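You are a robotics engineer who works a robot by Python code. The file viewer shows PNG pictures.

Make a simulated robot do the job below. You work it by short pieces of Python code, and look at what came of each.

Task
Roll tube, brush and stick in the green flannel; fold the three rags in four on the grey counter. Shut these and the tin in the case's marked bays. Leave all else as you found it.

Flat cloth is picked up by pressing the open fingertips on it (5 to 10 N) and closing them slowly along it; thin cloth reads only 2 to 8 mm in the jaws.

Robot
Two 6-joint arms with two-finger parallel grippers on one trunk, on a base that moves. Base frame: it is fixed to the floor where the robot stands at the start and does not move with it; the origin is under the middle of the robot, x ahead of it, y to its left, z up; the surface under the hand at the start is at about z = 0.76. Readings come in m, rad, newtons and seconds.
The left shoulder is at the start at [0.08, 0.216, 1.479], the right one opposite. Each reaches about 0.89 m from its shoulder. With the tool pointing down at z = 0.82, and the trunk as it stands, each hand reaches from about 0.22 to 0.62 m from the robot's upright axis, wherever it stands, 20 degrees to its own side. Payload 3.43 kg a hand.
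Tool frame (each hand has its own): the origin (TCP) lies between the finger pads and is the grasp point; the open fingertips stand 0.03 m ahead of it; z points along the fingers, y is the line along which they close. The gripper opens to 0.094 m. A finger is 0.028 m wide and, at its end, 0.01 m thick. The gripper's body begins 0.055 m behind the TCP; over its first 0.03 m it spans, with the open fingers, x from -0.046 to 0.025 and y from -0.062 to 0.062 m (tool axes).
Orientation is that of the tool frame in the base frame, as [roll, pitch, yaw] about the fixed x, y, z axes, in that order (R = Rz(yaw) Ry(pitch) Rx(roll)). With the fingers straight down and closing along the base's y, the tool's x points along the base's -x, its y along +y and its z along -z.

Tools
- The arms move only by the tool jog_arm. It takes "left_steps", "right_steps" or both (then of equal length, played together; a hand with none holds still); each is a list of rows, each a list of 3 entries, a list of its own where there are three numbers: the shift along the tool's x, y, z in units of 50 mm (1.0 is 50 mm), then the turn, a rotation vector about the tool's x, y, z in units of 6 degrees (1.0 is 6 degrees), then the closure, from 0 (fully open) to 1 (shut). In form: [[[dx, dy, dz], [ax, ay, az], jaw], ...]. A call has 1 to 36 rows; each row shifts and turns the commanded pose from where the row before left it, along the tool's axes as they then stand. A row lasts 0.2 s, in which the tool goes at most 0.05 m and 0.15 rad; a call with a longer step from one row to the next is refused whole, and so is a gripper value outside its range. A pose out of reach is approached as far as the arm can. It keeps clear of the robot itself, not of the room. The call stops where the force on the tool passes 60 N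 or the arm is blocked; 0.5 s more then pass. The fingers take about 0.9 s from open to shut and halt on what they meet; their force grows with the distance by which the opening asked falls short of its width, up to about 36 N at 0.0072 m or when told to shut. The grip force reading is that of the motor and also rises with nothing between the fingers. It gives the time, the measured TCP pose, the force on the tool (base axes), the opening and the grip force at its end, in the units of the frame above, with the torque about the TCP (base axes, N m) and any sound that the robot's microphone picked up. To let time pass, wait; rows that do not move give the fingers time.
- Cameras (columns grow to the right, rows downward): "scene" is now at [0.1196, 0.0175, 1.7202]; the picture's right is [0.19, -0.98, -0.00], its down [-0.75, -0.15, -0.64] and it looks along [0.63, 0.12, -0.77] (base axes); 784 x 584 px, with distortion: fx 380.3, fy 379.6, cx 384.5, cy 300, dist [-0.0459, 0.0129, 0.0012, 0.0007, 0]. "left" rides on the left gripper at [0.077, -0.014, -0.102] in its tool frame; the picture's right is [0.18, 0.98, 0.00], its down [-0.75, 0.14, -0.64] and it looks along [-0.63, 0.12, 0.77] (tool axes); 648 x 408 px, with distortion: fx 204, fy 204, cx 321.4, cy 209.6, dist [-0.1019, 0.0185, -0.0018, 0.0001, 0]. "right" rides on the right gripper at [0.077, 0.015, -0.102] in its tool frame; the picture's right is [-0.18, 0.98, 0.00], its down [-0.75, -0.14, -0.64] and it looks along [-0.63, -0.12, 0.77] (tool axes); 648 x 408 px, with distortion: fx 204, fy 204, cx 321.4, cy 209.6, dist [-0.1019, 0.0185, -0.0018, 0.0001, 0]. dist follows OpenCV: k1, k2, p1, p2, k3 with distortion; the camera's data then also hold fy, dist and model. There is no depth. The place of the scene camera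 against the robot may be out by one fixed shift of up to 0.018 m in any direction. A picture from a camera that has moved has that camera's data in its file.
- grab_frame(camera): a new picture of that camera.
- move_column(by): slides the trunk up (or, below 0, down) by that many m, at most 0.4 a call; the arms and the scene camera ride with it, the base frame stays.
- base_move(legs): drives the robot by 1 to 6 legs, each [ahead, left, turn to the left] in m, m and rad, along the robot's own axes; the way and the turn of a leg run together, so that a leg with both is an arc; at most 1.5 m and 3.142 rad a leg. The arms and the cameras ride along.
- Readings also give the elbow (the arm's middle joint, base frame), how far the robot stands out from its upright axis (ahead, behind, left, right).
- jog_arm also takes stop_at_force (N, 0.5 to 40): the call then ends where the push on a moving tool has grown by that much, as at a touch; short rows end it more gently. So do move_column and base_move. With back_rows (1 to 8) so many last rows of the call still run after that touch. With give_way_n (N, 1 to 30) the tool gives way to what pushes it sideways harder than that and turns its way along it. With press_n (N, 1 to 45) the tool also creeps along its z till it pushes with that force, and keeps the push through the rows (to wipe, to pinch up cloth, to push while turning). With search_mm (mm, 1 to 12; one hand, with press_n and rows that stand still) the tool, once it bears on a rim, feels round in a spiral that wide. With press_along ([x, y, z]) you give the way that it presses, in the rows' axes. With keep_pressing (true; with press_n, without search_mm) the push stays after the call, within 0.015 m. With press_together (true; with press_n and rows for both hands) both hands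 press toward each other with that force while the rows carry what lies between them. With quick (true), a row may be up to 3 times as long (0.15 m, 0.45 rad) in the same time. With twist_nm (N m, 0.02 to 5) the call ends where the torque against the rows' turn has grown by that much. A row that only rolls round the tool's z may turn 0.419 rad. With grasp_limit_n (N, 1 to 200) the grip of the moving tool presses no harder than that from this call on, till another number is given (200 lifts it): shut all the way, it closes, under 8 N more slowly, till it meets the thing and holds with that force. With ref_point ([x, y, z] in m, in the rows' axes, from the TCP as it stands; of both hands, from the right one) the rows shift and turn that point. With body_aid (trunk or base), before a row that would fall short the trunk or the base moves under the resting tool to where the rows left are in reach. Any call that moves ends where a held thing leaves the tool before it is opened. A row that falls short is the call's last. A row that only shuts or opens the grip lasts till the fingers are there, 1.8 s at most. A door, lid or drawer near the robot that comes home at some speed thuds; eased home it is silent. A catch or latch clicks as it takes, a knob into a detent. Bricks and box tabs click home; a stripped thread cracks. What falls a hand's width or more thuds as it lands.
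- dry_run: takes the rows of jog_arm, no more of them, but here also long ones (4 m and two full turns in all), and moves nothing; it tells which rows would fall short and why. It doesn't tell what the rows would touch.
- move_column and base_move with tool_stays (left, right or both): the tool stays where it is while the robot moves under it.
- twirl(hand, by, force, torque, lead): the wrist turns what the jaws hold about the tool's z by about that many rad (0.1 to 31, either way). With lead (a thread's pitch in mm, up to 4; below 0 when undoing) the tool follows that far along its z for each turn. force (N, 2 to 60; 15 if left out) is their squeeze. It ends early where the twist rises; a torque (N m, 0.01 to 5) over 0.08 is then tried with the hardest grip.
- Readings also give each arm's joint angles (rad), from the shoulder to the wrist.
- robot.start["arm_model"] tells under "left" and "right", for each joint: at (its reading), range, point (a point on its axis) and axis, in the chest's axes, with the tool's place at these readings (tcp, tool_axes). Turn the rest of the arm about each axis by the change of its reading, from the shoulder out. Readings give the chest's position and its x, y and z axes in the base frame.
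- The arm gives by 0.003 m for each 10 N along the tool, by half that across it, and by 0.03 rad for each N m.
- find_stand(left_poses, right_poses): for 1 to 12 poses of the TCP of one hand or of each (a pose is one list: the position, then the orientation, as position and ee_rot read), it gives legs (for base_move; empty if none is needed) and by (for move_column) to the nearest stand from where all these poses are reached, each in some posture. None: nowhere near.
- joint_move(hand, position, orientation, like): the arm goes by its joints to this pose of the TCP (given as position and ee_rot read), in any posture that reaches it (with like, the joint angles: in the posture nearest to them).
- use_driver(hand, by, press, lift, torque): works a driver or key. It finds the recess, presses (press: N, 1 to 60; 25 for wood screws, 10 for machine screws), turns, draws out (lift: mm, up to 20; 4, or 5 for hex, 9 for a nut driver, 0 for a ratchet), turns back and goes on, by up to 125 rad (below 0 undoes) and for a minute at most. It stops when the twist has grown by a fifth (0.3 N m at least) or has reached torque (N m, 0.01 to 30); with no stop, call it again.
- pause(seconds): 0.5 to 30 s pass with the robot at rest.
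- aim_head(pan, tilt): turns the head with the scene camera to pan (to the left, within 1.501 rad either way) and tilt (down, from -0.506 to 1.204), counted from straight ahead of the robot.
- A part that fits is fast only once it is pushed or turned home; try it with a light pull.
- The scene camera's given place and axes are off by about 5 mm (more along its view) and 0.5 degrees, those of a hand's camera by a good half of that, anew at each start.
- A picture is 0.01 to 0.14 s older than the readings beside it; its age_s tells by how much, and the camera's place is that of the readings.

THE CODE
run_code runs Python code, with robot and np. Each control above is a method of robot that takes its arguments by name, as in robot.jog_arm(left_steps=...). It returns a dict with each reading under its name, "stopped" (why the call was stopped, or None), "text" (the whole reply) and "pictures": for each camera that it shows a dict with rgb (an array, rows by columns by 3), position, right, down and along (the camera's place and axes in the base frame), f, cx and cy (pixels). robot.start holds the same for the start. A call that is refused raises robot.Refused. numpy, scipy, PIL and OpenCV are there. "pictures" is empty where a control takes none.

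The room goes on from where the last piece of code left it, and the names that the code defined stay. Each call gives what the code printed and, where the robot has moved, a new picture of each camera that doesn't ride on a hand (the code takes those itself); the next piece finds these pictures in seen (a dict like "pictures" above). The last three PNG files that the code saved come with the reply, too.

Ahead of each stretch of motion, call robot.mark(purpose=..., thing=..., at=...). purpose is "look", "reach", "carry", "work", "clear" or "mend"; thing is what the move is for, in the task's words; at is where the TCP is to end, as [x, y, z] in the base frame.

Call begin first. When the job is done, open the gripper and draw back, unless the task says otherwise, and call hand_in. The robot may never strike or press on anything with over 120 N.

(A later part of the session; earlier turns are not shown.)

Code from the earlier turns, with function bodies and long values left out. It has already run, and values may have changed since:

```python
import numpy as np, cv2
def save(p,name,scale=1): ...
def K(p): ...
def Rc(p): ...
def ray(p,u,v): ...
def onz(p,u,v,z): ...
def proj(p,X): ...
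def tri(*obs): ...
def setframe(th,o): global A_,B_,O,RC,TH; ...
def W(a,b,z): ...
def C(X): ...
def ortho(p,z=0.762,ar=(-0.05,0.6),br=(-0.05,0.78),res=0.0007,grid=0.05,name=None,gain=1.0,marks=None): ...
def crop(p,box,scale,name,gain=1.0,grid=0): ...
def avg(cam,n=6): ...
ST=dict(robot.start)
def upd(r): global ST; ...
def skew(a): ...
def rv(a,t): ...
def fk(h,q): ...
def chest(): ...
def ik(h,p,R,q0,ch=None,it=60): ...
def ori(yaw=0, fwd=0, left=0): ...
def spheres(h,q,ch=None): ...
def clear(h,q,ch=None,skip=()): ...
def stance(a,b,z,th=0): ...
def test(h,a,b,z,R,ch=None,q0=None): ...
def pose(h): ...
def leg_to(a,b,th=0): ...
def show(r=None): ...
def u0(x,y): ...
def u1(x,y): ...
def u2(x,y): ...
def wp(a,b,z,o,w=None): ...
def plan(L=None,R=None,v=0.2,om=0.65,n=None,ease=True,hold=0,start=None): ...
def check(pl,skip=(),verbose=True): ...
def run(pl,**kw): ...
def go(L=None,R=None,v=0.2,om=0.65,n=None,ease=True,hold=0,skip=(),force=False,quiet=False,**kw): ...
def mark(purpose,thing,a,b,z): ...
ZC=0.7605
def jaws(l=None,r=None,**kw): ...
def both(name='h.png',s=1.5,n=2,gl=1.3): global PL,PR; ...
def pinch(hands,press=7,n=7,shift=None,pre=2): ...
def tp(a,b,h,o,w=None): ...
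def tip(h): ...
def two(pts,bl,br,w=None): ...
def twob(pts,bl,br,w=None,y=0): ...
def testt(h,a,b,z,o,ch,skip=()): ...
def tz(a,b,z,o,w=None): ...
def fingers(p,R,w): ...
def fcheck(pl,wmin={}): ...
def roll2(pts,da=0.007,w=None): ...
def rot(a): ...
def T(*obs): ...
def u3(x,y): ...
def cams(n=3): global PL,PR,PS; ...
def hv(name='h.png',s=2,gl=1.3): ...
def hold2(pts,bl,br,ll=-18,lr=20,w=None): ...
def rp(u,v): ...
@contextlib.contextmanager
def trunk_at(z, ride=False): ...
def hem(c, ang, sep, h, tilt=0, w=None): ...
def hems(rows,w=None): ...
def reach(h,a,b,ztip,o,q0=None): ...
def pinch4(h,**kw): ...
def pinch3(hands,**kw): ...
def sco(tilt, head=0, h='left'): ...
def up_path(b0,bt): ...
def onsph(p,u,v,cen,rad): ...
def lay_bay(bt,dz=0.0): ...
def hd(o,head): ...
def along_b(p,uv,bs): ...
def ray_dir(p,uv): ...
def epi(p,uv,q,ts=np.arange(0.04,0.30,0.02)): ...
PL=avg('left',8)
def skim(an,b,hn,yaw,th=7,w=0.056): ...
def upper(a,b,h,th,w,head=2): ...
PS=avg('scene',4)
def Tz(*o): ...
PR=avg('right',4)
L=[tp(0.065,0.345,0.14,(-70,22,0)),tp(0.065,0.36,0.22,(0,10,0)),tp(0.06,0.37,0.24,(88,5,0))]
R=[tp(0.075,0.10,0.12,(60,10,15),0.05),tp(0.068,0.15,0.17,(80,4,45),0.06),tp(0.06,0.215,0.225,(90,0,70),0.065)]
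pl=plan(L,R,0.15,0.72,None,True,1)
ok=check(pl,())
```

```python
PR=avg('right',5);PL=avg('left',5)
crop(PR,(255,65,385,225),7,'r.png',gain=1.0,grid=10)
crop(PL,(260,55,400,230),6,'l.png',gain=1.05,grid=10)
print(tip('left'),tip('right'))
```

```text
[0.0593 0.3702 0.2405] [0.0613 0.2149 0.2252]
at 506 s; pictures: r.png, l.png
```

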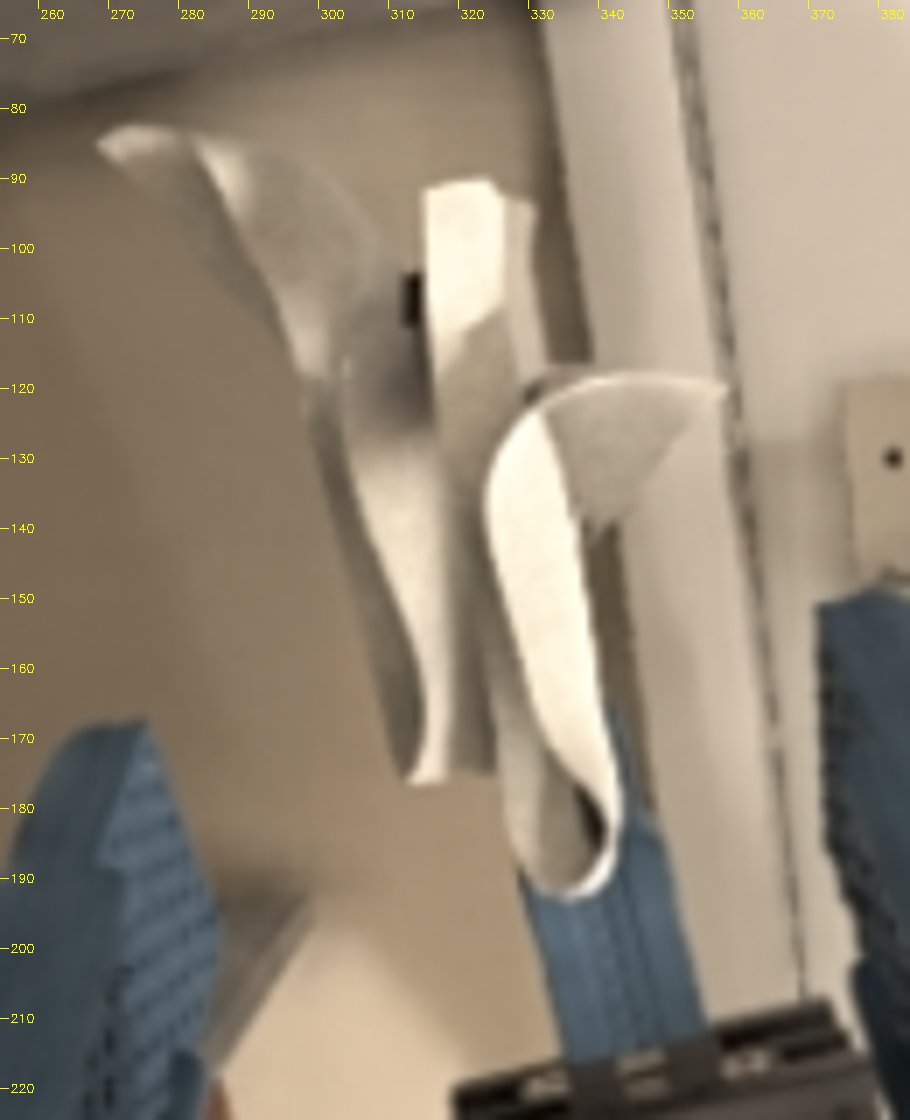

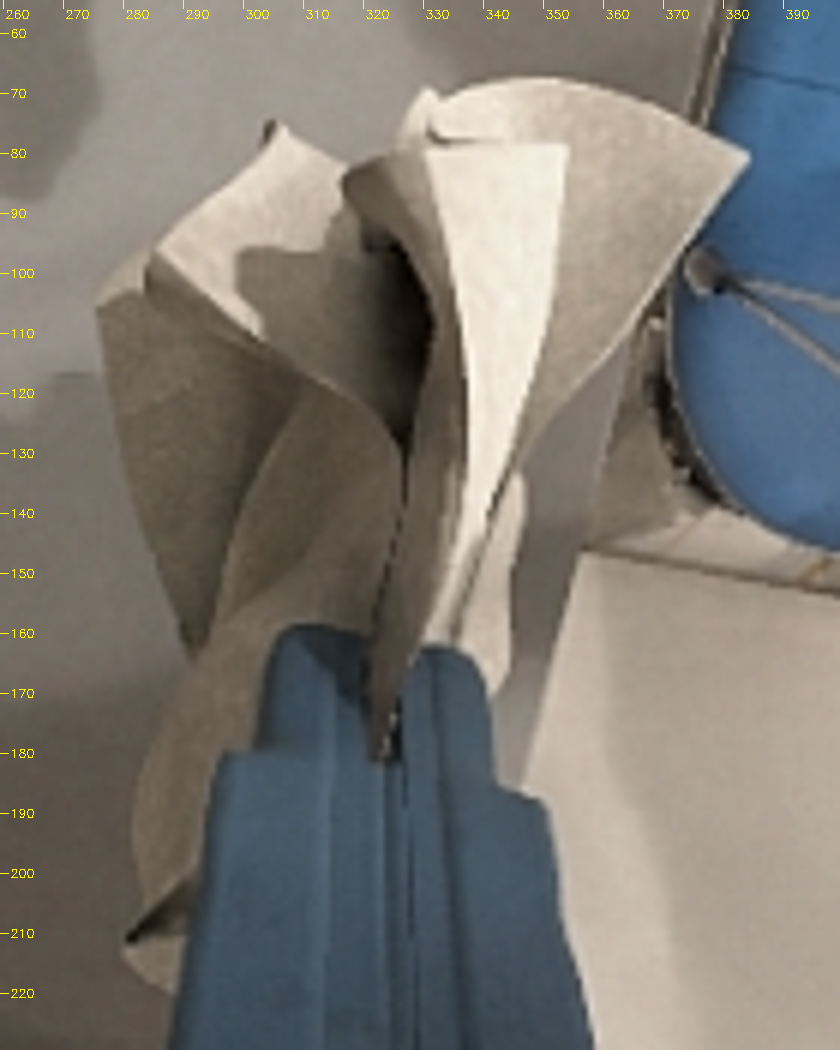

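```python
print('top half fold end',T((PR,336,192),(PL,342,79)))
print('low half fold end',T((PR,313,176),(PL,284,97)))
print('outer flap corner',T((PR,358,120),(PL,384,81),(PS,390,432)))
print('lowest',T((PR,268,86),(PL,275,106)))
print('inner corner',T((PR,320,91),(PL,331,70)))
print('inner corner b',T((PR,315,105),(PL,305,76)))
epi(PL,(284,97),[PR,PS],np.arange(0.16,0.27,0.02))
print()
epi(PL,(305,76),[PR,PS],np.arange(0.12,0.27,0.02))
```

```text
top half fold end (array([0.057, 0.303, 0.262]), [0.0008, 0.0008])
low half fold end (array([0.086, 0.32 , 0.242]), [0.0037, 0.0037])
outer flap corner (array([0.021, 0.306, 0.184]), [0.0014, 0.0025, 0.0015])
lowest (array([0.126, 0.357, 0.119]), [0.0023, 0.0023])
inner corner (array([0.062, 0.308, 0.149]), [0.0061, 0.0061])
inner corner b (array([0.077, 0.316, 0.162]), [0.0128, 0.0128])
0.16 [0.109 0.336 0.16 ] [array([282., 114.]), array([376., 395.])]
0.18 [0.104 0.332 0.18 ] [array([288., 130.]), array([378., 394.])]
0.2 [0.099 0.328 0.2  ] [array([294., 145.]), array([379., 392.])]
0.22 [0.095 0.324 0.22 ] [array([301., 161.]), array([381., 391.])]
0.24 [0.09 0.32 0.24] [array([307., 176.]), array([383., 389.])]
0.26 [0.085 0.316 0.26 ] [array([313., 192.]), array([385., 388.])]

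0.12 [0.096 0.32  0.12 ] [array([281.,  74.]), array([383., 407.])]
0.14 [0.093 0.318 0.14 ] [array([287.,  92.]), array([384., 405.])]
0.16 [0.09  0.315 0.16 ] [array([293., 109.]), array([385., 403.])]
0.18 [0.087 0.313 0.18 ] [array([298., 127.]), array([386., 401.])]
0.2 [0.084 0.311 0.2  ] [array([304., 144.]), array([387., 399.])]
0.22 [0.081 0.309 0.22 ] [array([309., 160.]), array([388., 397.])]
0.24 [0.078 0.307 0.24 ] [array([315., 177.]), array([390., 395.])]
0.26 [0.076 0.304 0.26 ] [array([320., 193.]), array([391., 392.])]
at 506 s; pictures: none, as the robot has not moved
```

```python
sF=lambda t,h=0: sco(t,h,'right')
bt=0.44
mark('carry','white rag',0.285,bt,1.315)
Rp=[tp(0.068,0.17,0.18,(82,4,50),0.055),tp(0.075,0.145,0.12,(74,10,22),0.045),tp(0.08,0.14,0.09,(70,12,14),0.045)]
for U in ([tz(0.085,0.36,1.10,sF(22,-4)),tz(0.11,0.33,1.23,sF(44,-13)),tz(0.15,0.315,1.318,sF(54,-18)),tz(0.215,0.355,1.34,sF(56,-12)),tz(0.27,0.42,1.333,sF(52,-3)),tz(0.30,bt,1.295,sF(42,0))],):
    pl=plan(U,Rp,0.18,0.5,None,True,2); ok=check(pl,())
if ok:
    go(L=U,R=Rp,v=0.18,om=0.5,hold=2,quiet=True)
    cams(3); show()
    crop(PL,(190,20,490,270),4,'z.png',gain=1.2,grid=20)
    crop(PS,(220,150,440,330),5,'s.png',gain=1.2,grid=10)
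```

```text
left rows 21 ikerr 0.0000@14 clear (0.081, 'body-shelf', 0) dq 0.10 qend [-0.23  0.53  2.1  -0.16 -1.91  1.69]
right rows 21 ikerr 0.0000@9 clear (0.084, 'body-shelf', 0) dq 0.10 qend [ 0.06 -0.19  1.67  0.26 -1.28 -1.31]
arm-arm (0.142, 'cam', 'body', 0)
t=510.5 stopped=None
 left C=[0.28   0.4405 1.3171] w=0.0022 gf=35.6 F=[-0.8  1.   2.9]
 right C=[0.0737 0.133  0.8789] w=0.0444 gf=0.0 F=[-2.2 -1.  -3.4]
 chest [-0.327  0.316  1.503]
 left joints allow a turn about the tool's z of: [4.712, -1.222]
 right joints allow a turn about the tool's z of: [4.189, -1.571]
at 511 s; pictures: scene, z.png, s.png
```

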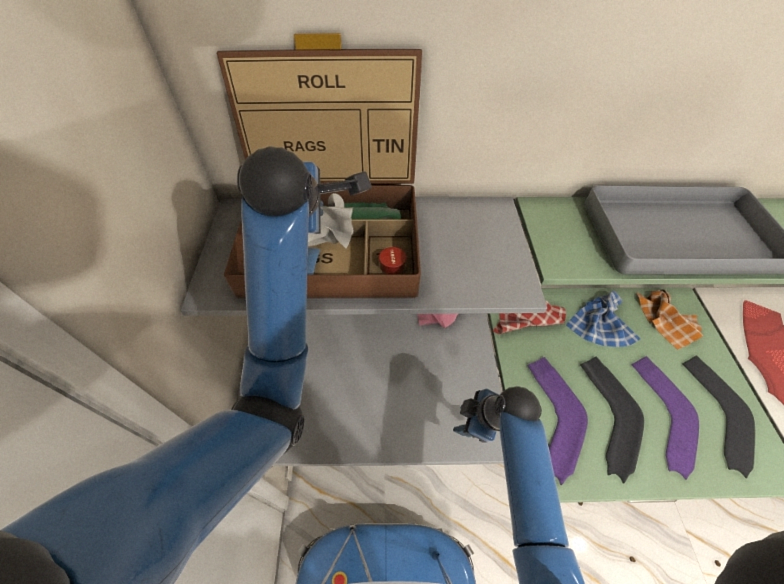

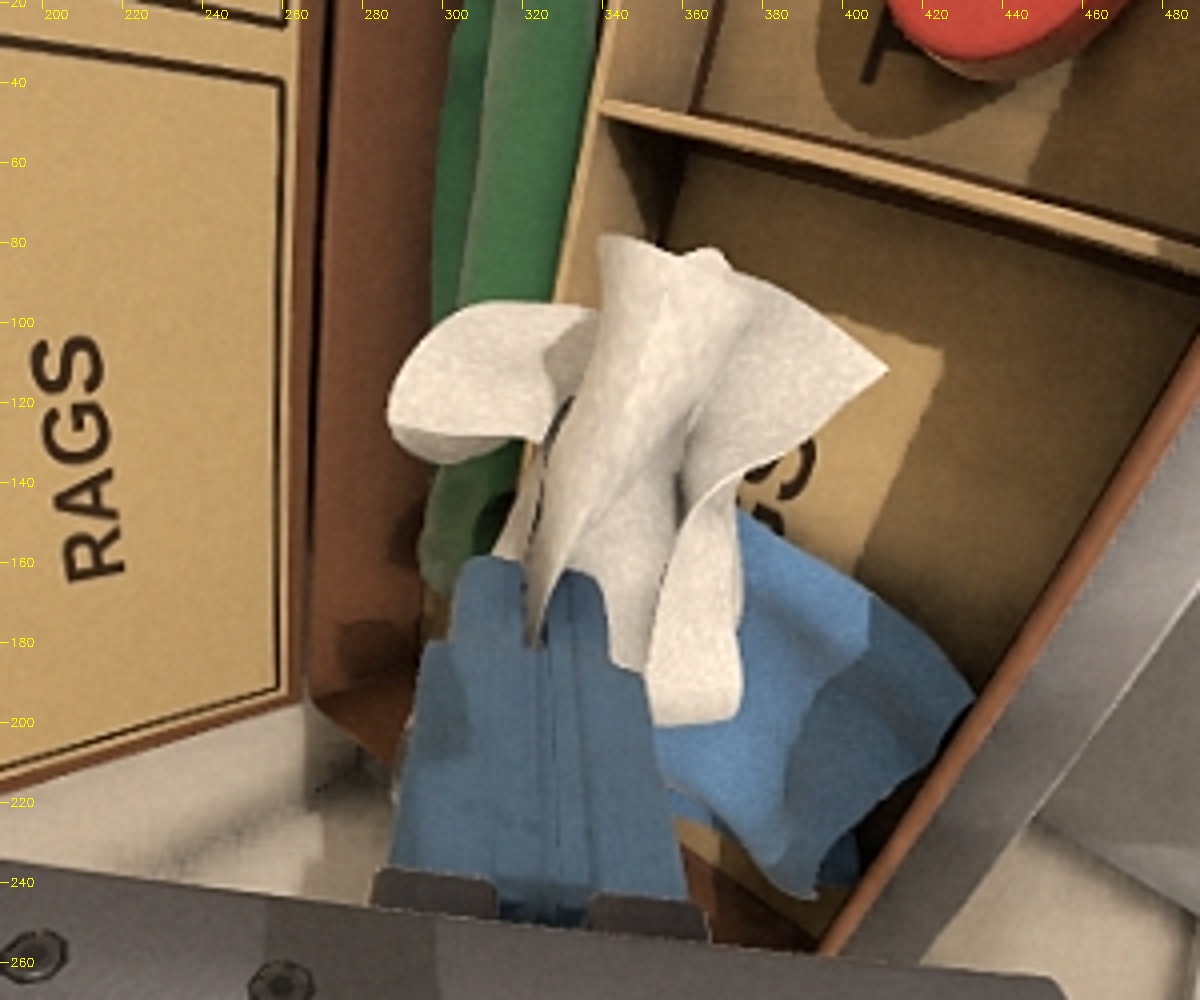

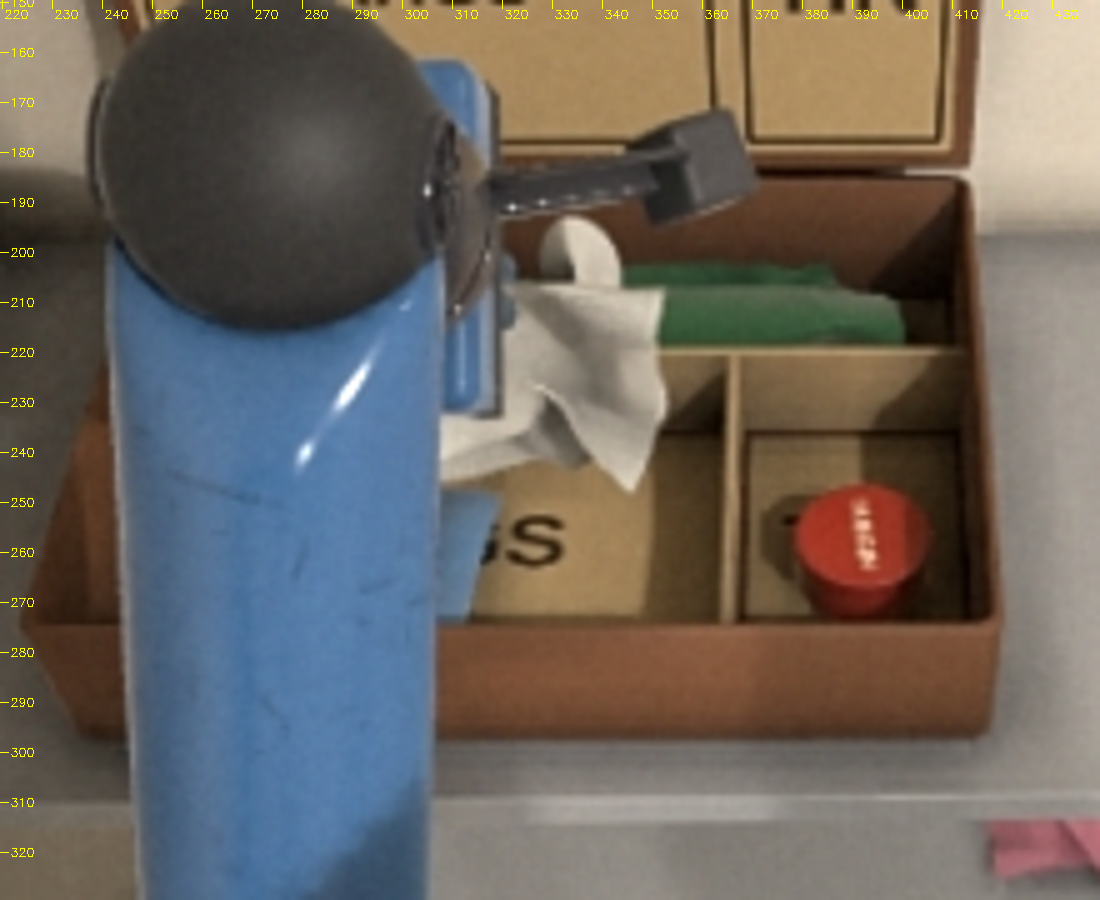

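```python
print(tip('left')+[0,0,ZC])
print('back flap',Tz((PL,288,120),(PS,334,194)))
print('back flap2',Tz((PL,335,97),(PS,343,206)))
print('front flap',Tz((PL,411,112),(PS,346,248)))
print('fold end',Tz((PL,341,79),(PS,352,208)))
print('edge',Tz((PL,367,83),(PS,353,230)))
PL=avg('left',4);PS=avg('scene',8)
crop(PL,(270,60,420,220),6,'z.png',gain=1.1,grid=10)
crop(PS,(295,180,375,260),11,'s.png',gain=1.15,grid=10)
```

```text
[0.3001 0.4404 1.2948]
back flap (array([0.329, 0.407, 1.305]), [0.0015, 0.0015])
back flap2 (array([0.3  , 0.387, 1.3  ]), [0.0021, 0.0021])
front flap (array([0.282, 0.39 , 1.215]), [0.0009, 0.0009])
fold end (array([0.302, 0.375, 1.294]), [0.0009, 0.0009])
edge (array([0.332, 0.38 , 1.213]), [0.0011, 0.0011])
at 511 s; pictures: z.png, s.png
```

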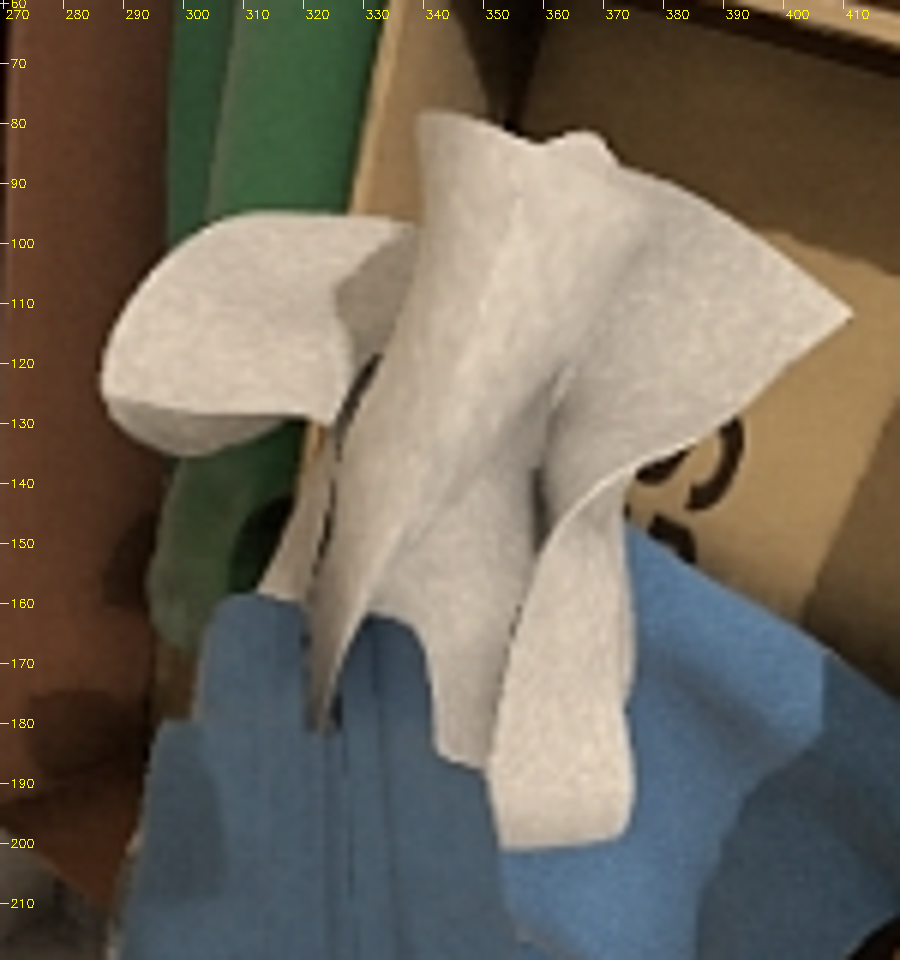

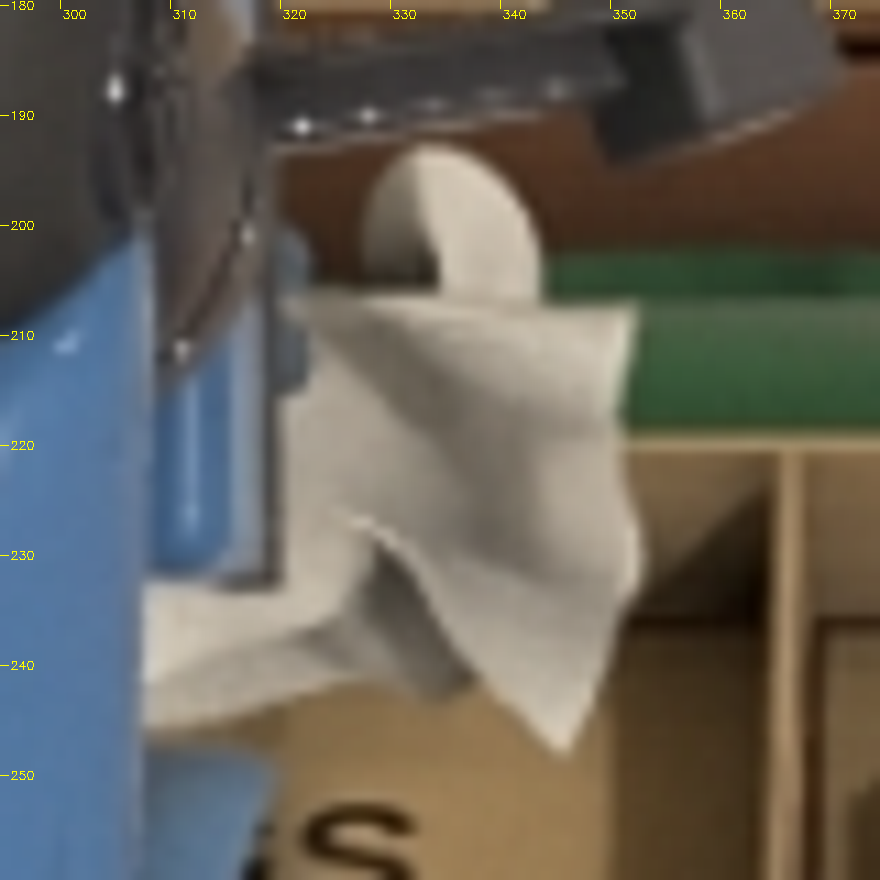

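```python
Lb=[tz(0.328,bt,1.257,sF(34)),tz(0.333,bt,1.227,sF(29)),tz(0.304,bt,1.193,sF(24)),tz(0.274,bt,1.168,sF(20.5))]
mark('carry','white rag',0.264,bt,1.196)
go(L=Lb,v=0.1,om=0.5,hold=1)
cams(3)
crop(PL,(150,20,470,290),4,'z.png',gain=1.3,grid=20)
crop(PS,(220,150,440,330),5,'s.png',gain=1.2,grid=10)
```

```text
left rows 10 ikerr 0.0000@9 clear (0.034, 'body-cfront', 8) dq 0.09 qend [-0.21  0.46  1.87 -0.08 -1.98  1.73]
arm-arm (0.303, 'upper', 'upper', 0)
t=512.7 stopped=None
 left C=[0.2632 0.4406 1.1957] w=0.0022 gf=36.0 F=[0.6 0.2 3.5]
 right C=[0.0736 0.133  0.879 ] w=0.0444 gf=0.0 F=[-2.2 -1.1 -3.4]
 chest [-0.327  0.316  1.503]
 left joints allow a turn about the tool's z of: [4.712, -1.222]
at 513 s; pictures: scene, z.png, s.png
```

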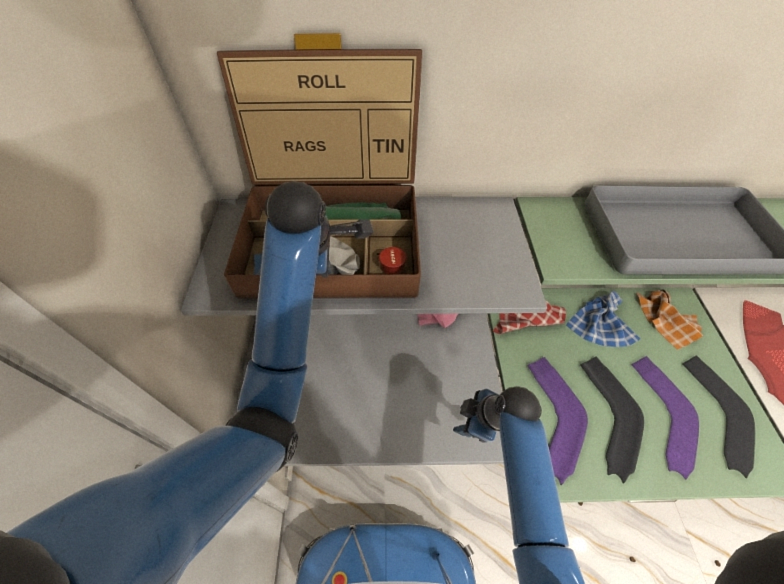

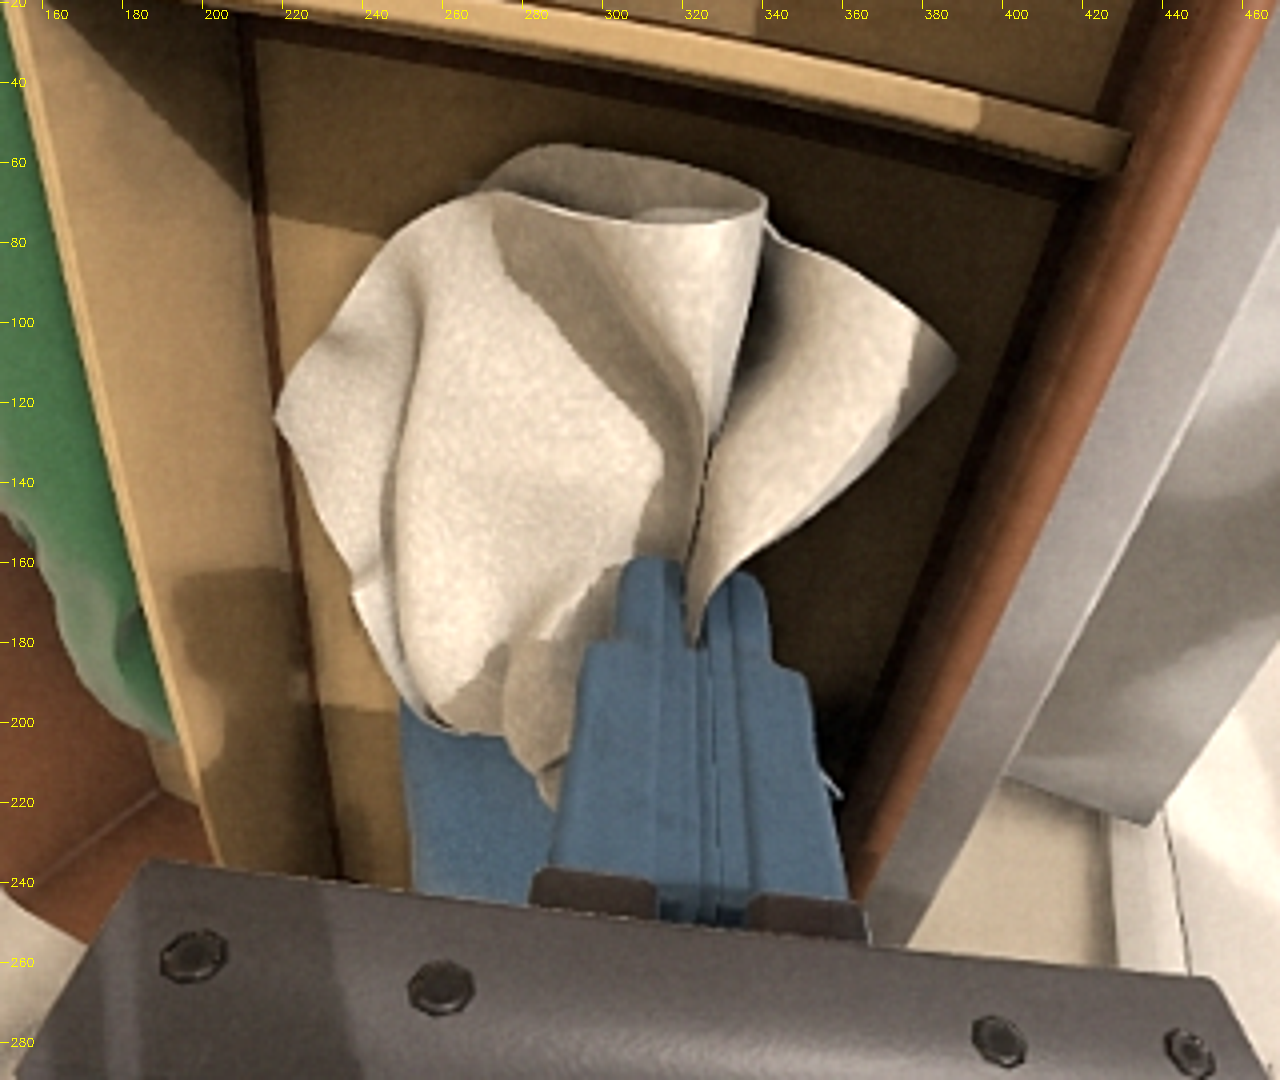

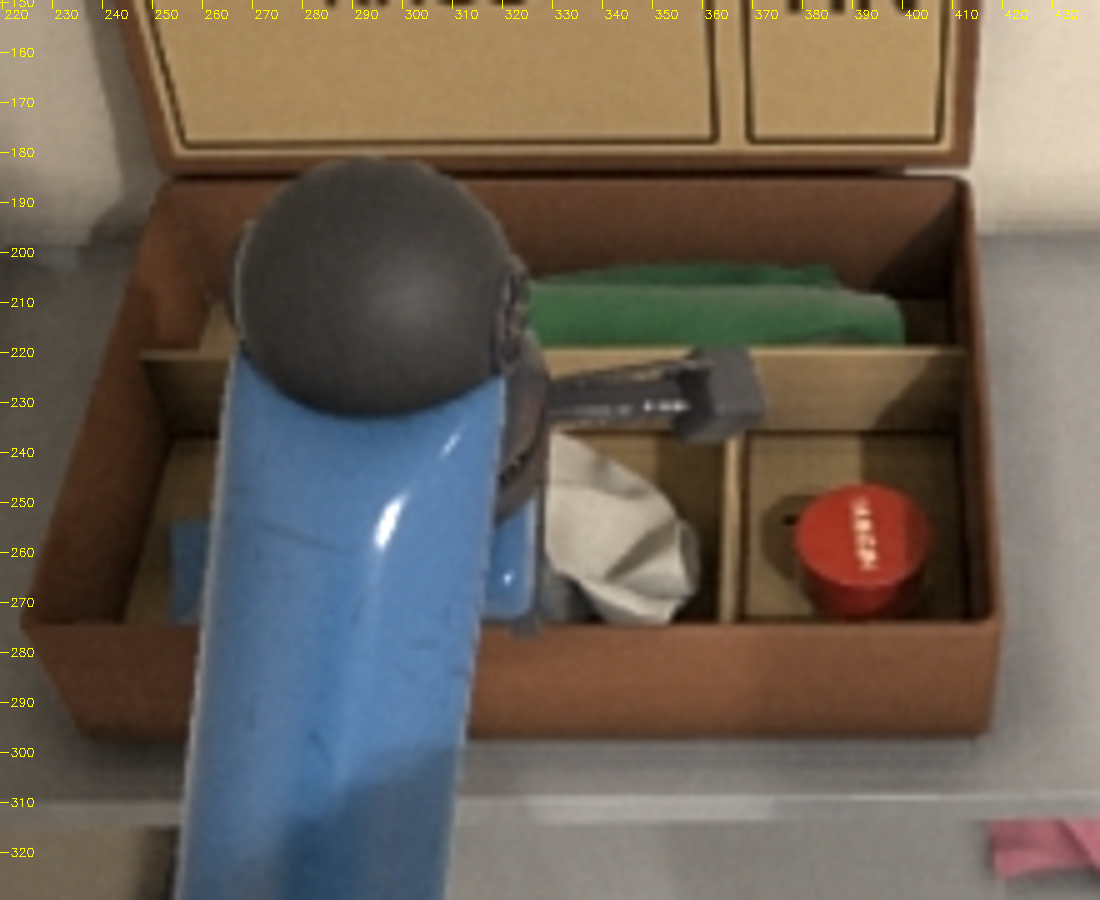

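```python
mark('clear','white rag',0.165,0.40,1.27)
go(L=[tz(0.274,bt,1.166,sF(20.5),0.017)],n=2,ease=False,quiet=True,hold=1)
go(L=[tz(0.268,bt,1.20,sF(25),0.02),tz(0.25,bt-0.015,1.245,sF(35),0.025),tz(0.19,0.41,1.255,sF(44),0.03)],v=0.14,om=0.55)
cams(3); PS=avg('scene',6)
crop(PL,(150,20,470,290),4,'z.png',gain=1.3,grid=20)
crop(PS,(220,150,440,330),5,'s.png',gain=1.2,grid=10)
```

```text
left rows 7 ikerr 0.0007@3 clear (0.033, 'body-cfront', 0) dq 0.10 qend [-0.42  0.24  2.42 -0.3  -1.92  1.77]
arm-arm (0.285, 'upper', 'fore', 7)
t=515.7 stopped=None
 left C=[0.1684 0.41   1.2761] w=0.0296 gf=0.0 F=[-0.3  0.6  2.6]
 right C=[0.0736 0.133  0.879 ] w=0.0444 gf=0.0 F=[-2.1 -1.2 -3.4]
 chest [-0.327  0.316  1.503]
 left joints allow a turn about the tool's z of: [4.712, -1.222]
at 516 s; pictures: scene, z.png, s.png
```

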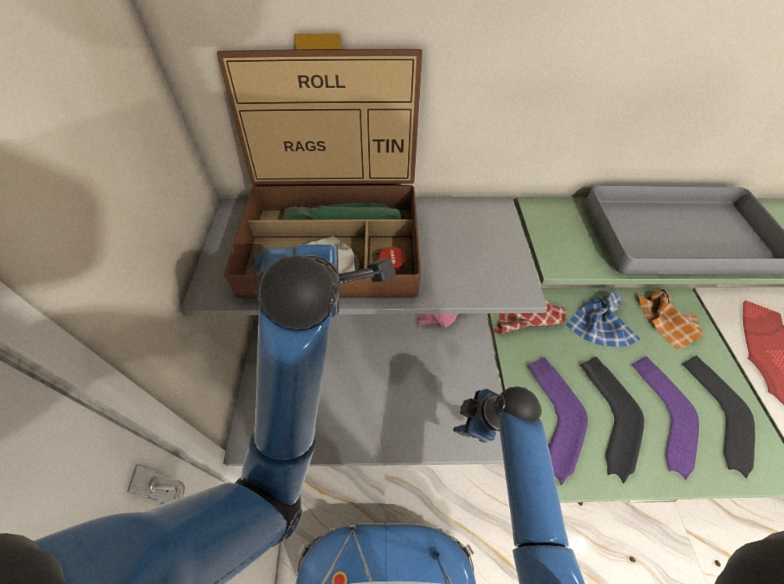

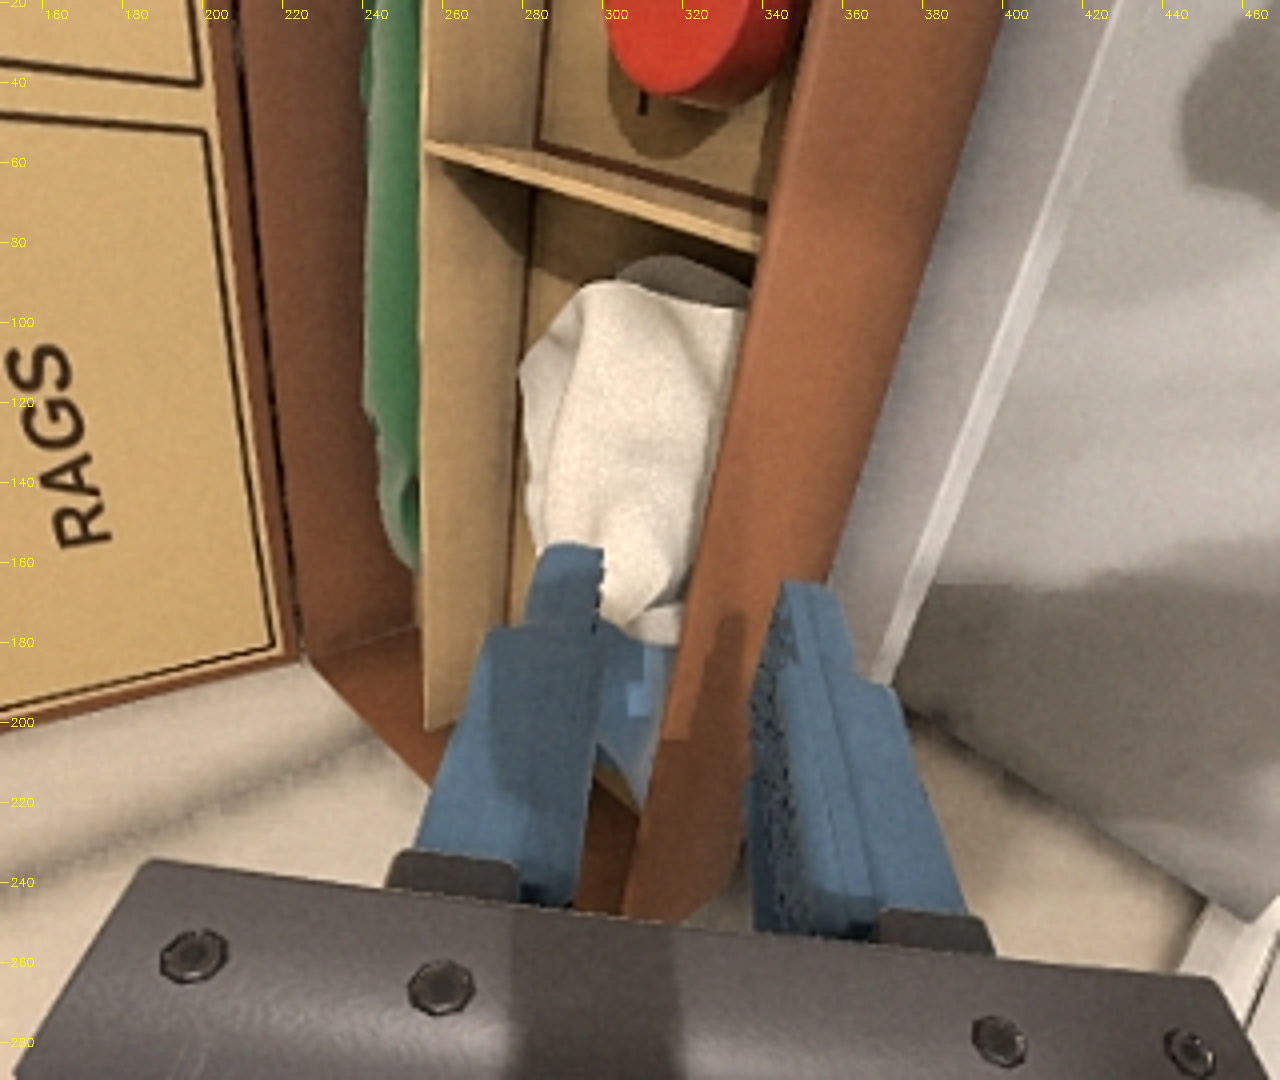

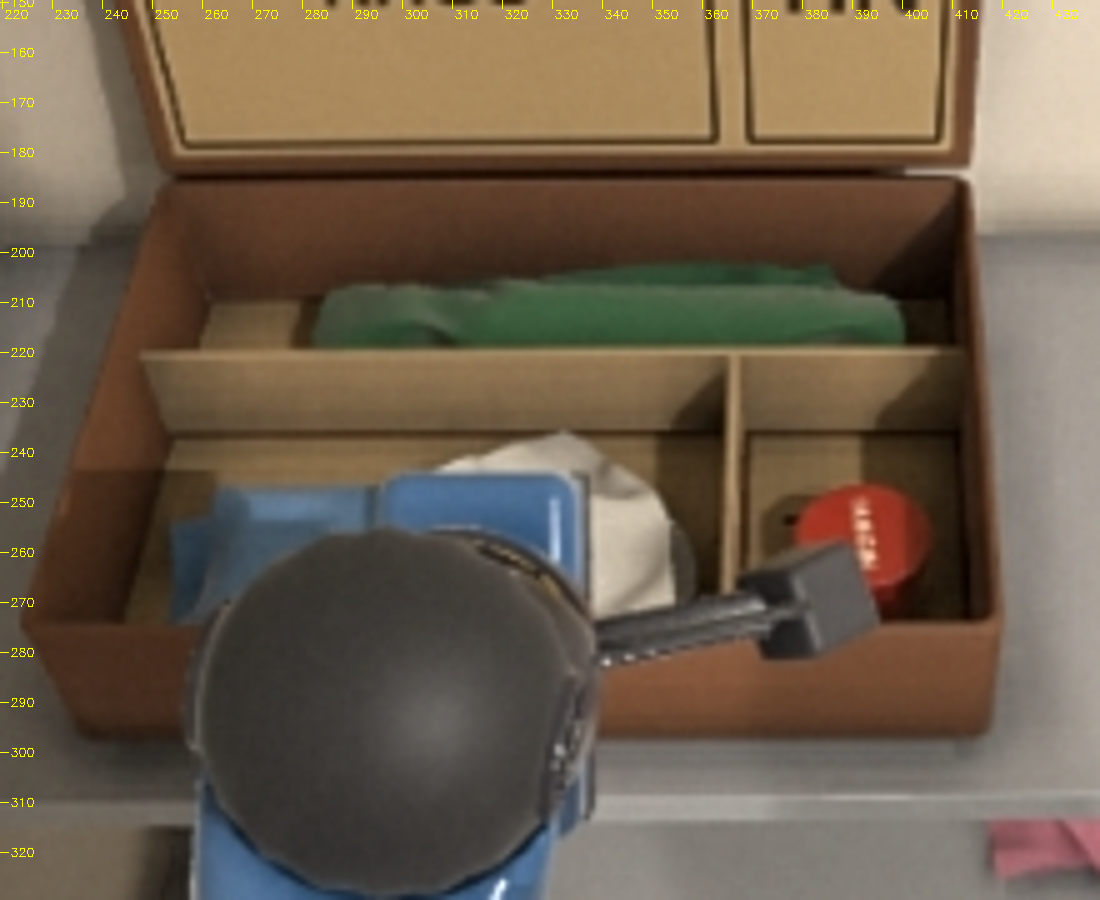

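```python
mark('clear','white rag',0.05,0.45,ZC+0.12)
Ld=[tz(0.135,0.385,1.19,(60,40,0),0.04),tz(0.11,0.41,1.08,(10,28,0),0.045),tp(0.075,0.45,0.2,(-40,18,0),0.045),tp(0.06,0.46,0.09,(-80,12,-5),0.045)]
go(L=Ld,v=0.2,om=0.74)
cams(3); PS=avg('scene',10)
crop(PS,(230,190,420,300),6,'s.png',gain=1.2,grid=10)
crop(PR,(60,30,330,230),5,'r.png',gain=0.95,grid=20)
```

```text
left rows 22 ikerr 0.0000@18 clear (0.089, 'body-shelf', 15) dq 0.17 qend [-0.2  -0.24  1.72  0.04 -1.27 -1.2 ]
arm-arm (0.213, 'cam', 'fore', 7)
t=520.5 stopped=None
 left C=[0.0541 0.4612 0.8795] w=0.0456 gf=0.0 F=[-0.6  0.6  2.2]
 right C=[0.0736 0.133  0.879 ] w=0.0444 gf=0.1 F=[-2.2 -1.1 -3.4]
 chest [-0.327  0.316  1.503]
 left joints allow a turn about the tool's z of: [1.745, -4.189]
at 520 s; pictures: scene, s.png, r.png
```

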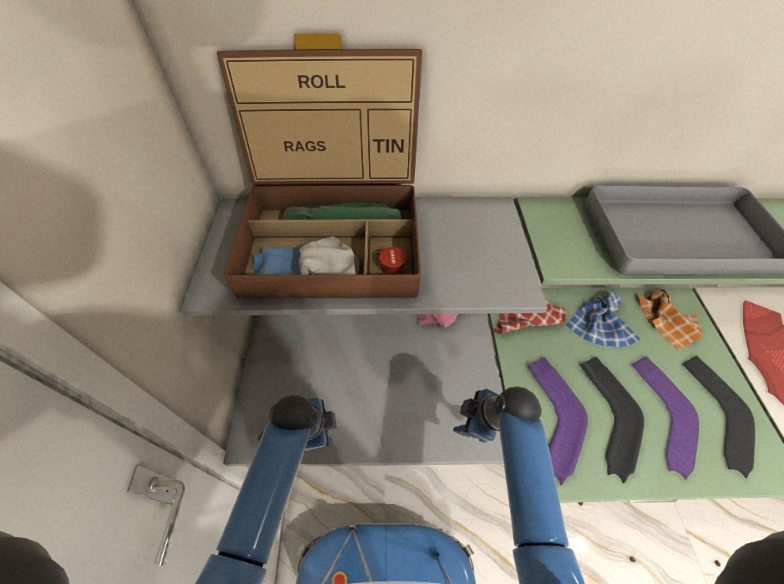

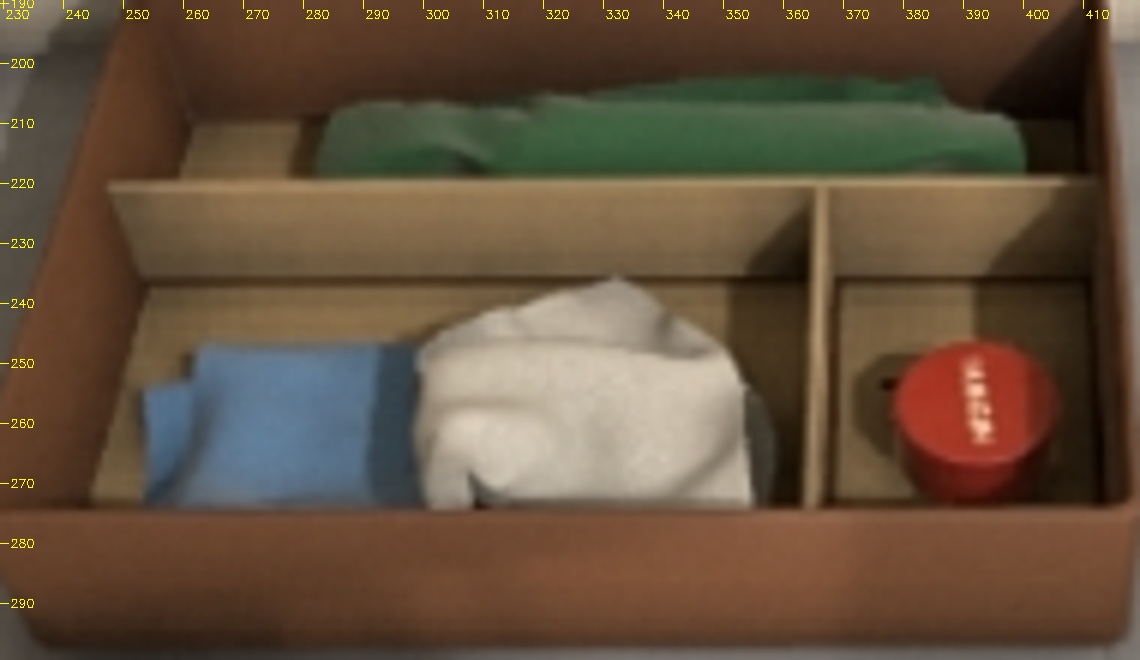

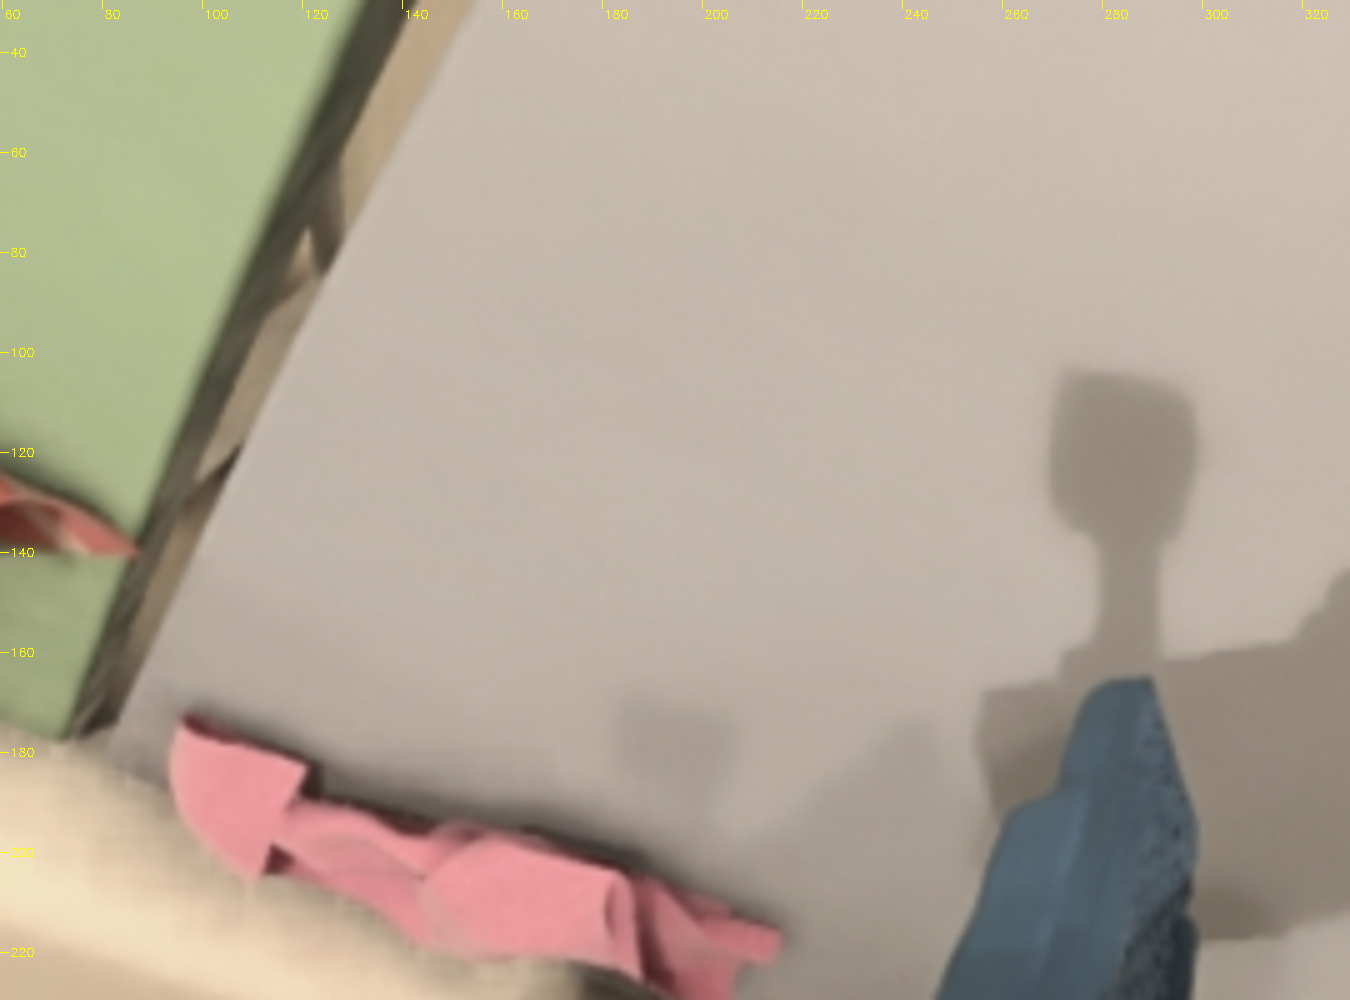

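```python
for zt in (1.45,1.40,1.35,1.325):
    ch=stance(-0.3275,0.316,zt)
    print(zt,testt('left',0.06,0.46,ZC+0.09,(-80,12,-5),ch),testt('right',0.08,0.14,ZC+0.09,(70,12,14),ch))
ch=stance(-0.3275,0.316,1.325)
for p in [(0.39,0.21,0.01,(0,22,0)),(0.39,0.21,0.01,(90,22,0)),(0.44,0.05,0.02,(0,30,0)),(0.44,0.05,0.02,(90,30,0)),(0.42,0.14,0.03,(0,30,0))]:
    print(p,testt('right',p[0],p[1],ZC+p[2],p[3],ch,('counter',)))
```

```text
1.45 ('ok ', (0.083, 'upper-handle'), [-0.2, -0.25, 1.91, 0.04, -1.43, -1.19]) ('ok ', (0.124, 'fore-shelf'), [0.06, -0.21, 1.85, 0.25, -1.44, -1.26])
1.4 ('ok ', (0.073, 'upper-handle'), [-0.2, -0.25, 2.06, 0.04, -1.59, -1.18]) ('ok ', (0.124, 'fore-shelf'), [0.06, -0.21, 2.01, 0.25, -1.6, -1.22])
1.35 ('ok ', (0.068, 'upper-handle'), [-0.2, -0.22, 2.19, 0.04, -1.75, -1.18]) ('ok ', (0.124, 'fore-shelf'), [0.06, -0.18, 2.14, 0.26, -1.75, -1.18])
1.325 ('ok ', (0.066, 'upper-handle'), [-0.2, -0.19, 2.26, 0.04, -1.84, -1.17]) ('ok ', (0.124, 'fore-shelf'), [0.06, -0.16, 2.2, 0.26, -1.83, -1.16])
(0.39, 0.21, 0.01, (0, 22, 0)) ('ok ', (0.046, 'fore-shelf'), [-0.2, 0.65, 0.81, -0.08, -1.09, 0.22])
(0.39, 0.21, 0.01, (90, 22, 0)) ('ok ', (0.046, 'fore-shelf'), [-0.2, 0.65, 0.81, -0.08, -1.09, -1.35])
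(0.44, 0.05, 0.02, (0, 30, 0)) ('ok ', (0.024, 'fore-brk1'), [0.09, 0.72, 0.67, 0.06, -0.87, -0.11])
(0.44, 0.05, 0.02, (90, 30, 0)) ('ok ', (0.024, 'fore-brk1'), [0.09, 0.72, 0.67, 0.06, -0.87, -1.68])
(0.42, 0.14, 0.03, (0, 30, 0)) ('ok ', (0.047, 'fore-shelf'), [-0.07, 0.61, 0.91, -0.04, -0.99, 0.09])
at 520 s; pictures: none, as the robot has not moved
```

```python
mark('reach','pink rag',0.31,0.17,ZC+0.10)
r=robot.move_column(by=1.325-ST['chest position'][2],tool_stays='both'); upd(r); print(r['stopped'],tip('left'),tip('right'))
go(R=[tp(0.20,0.155,0.085,(35,24,6),0.04),tp(0.33,0.165,0.08,(0,30,0),0.036)],v=0.18,om=0.7)
cams(4); PS=avg('scene',6)
crop(PR,(150,120,500,290),4,'r.png',gain=0.95,grid=20)
uv=proj(PS,W(0.45,0.12,ZC))[0].astype(int); print(uv)
crop(PS,(uv[0]-80,uv[1]-50,uv[0]+80,uv[1]+50),8,'s.png',gain=1.1,grid=10)
ortho(PR,z=0.77,ar=(0.34,0.56),br=(-0.02,0.28),res=0.0003,grid=0.02,gain=0.95,name='o.png')
```

```text
None [0.0607 0.4585 0.0905] [0.08   0.14   0.0903]
right rows 10 ikerr 0.0000@8 clear (0.015, 'fore-shelf', 8) dq 0.15 qend [-0.14  0.32  1.52 -0.07 -1.32  0.14]
arm-arm (0.22, 'body', 'body', 5)
t=526.1 stopped=None
 left C=[0.0541 0.4613 0.8795] w=0.0456 gf=0.0 F=[0.3 1.5 2.8]
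 right C=[0.3147 0.1659 0.8655] w=0.0354 gf=0.0 F=[-0.3 -0.8 -1.4]
 chest [-0.328  0.316  1.328]
 right joints allow a turn about the tool's z of: [2.793, -3.142]
[456 273]
at 526 s; pictures: scene, r.png, s.png, o.png
```

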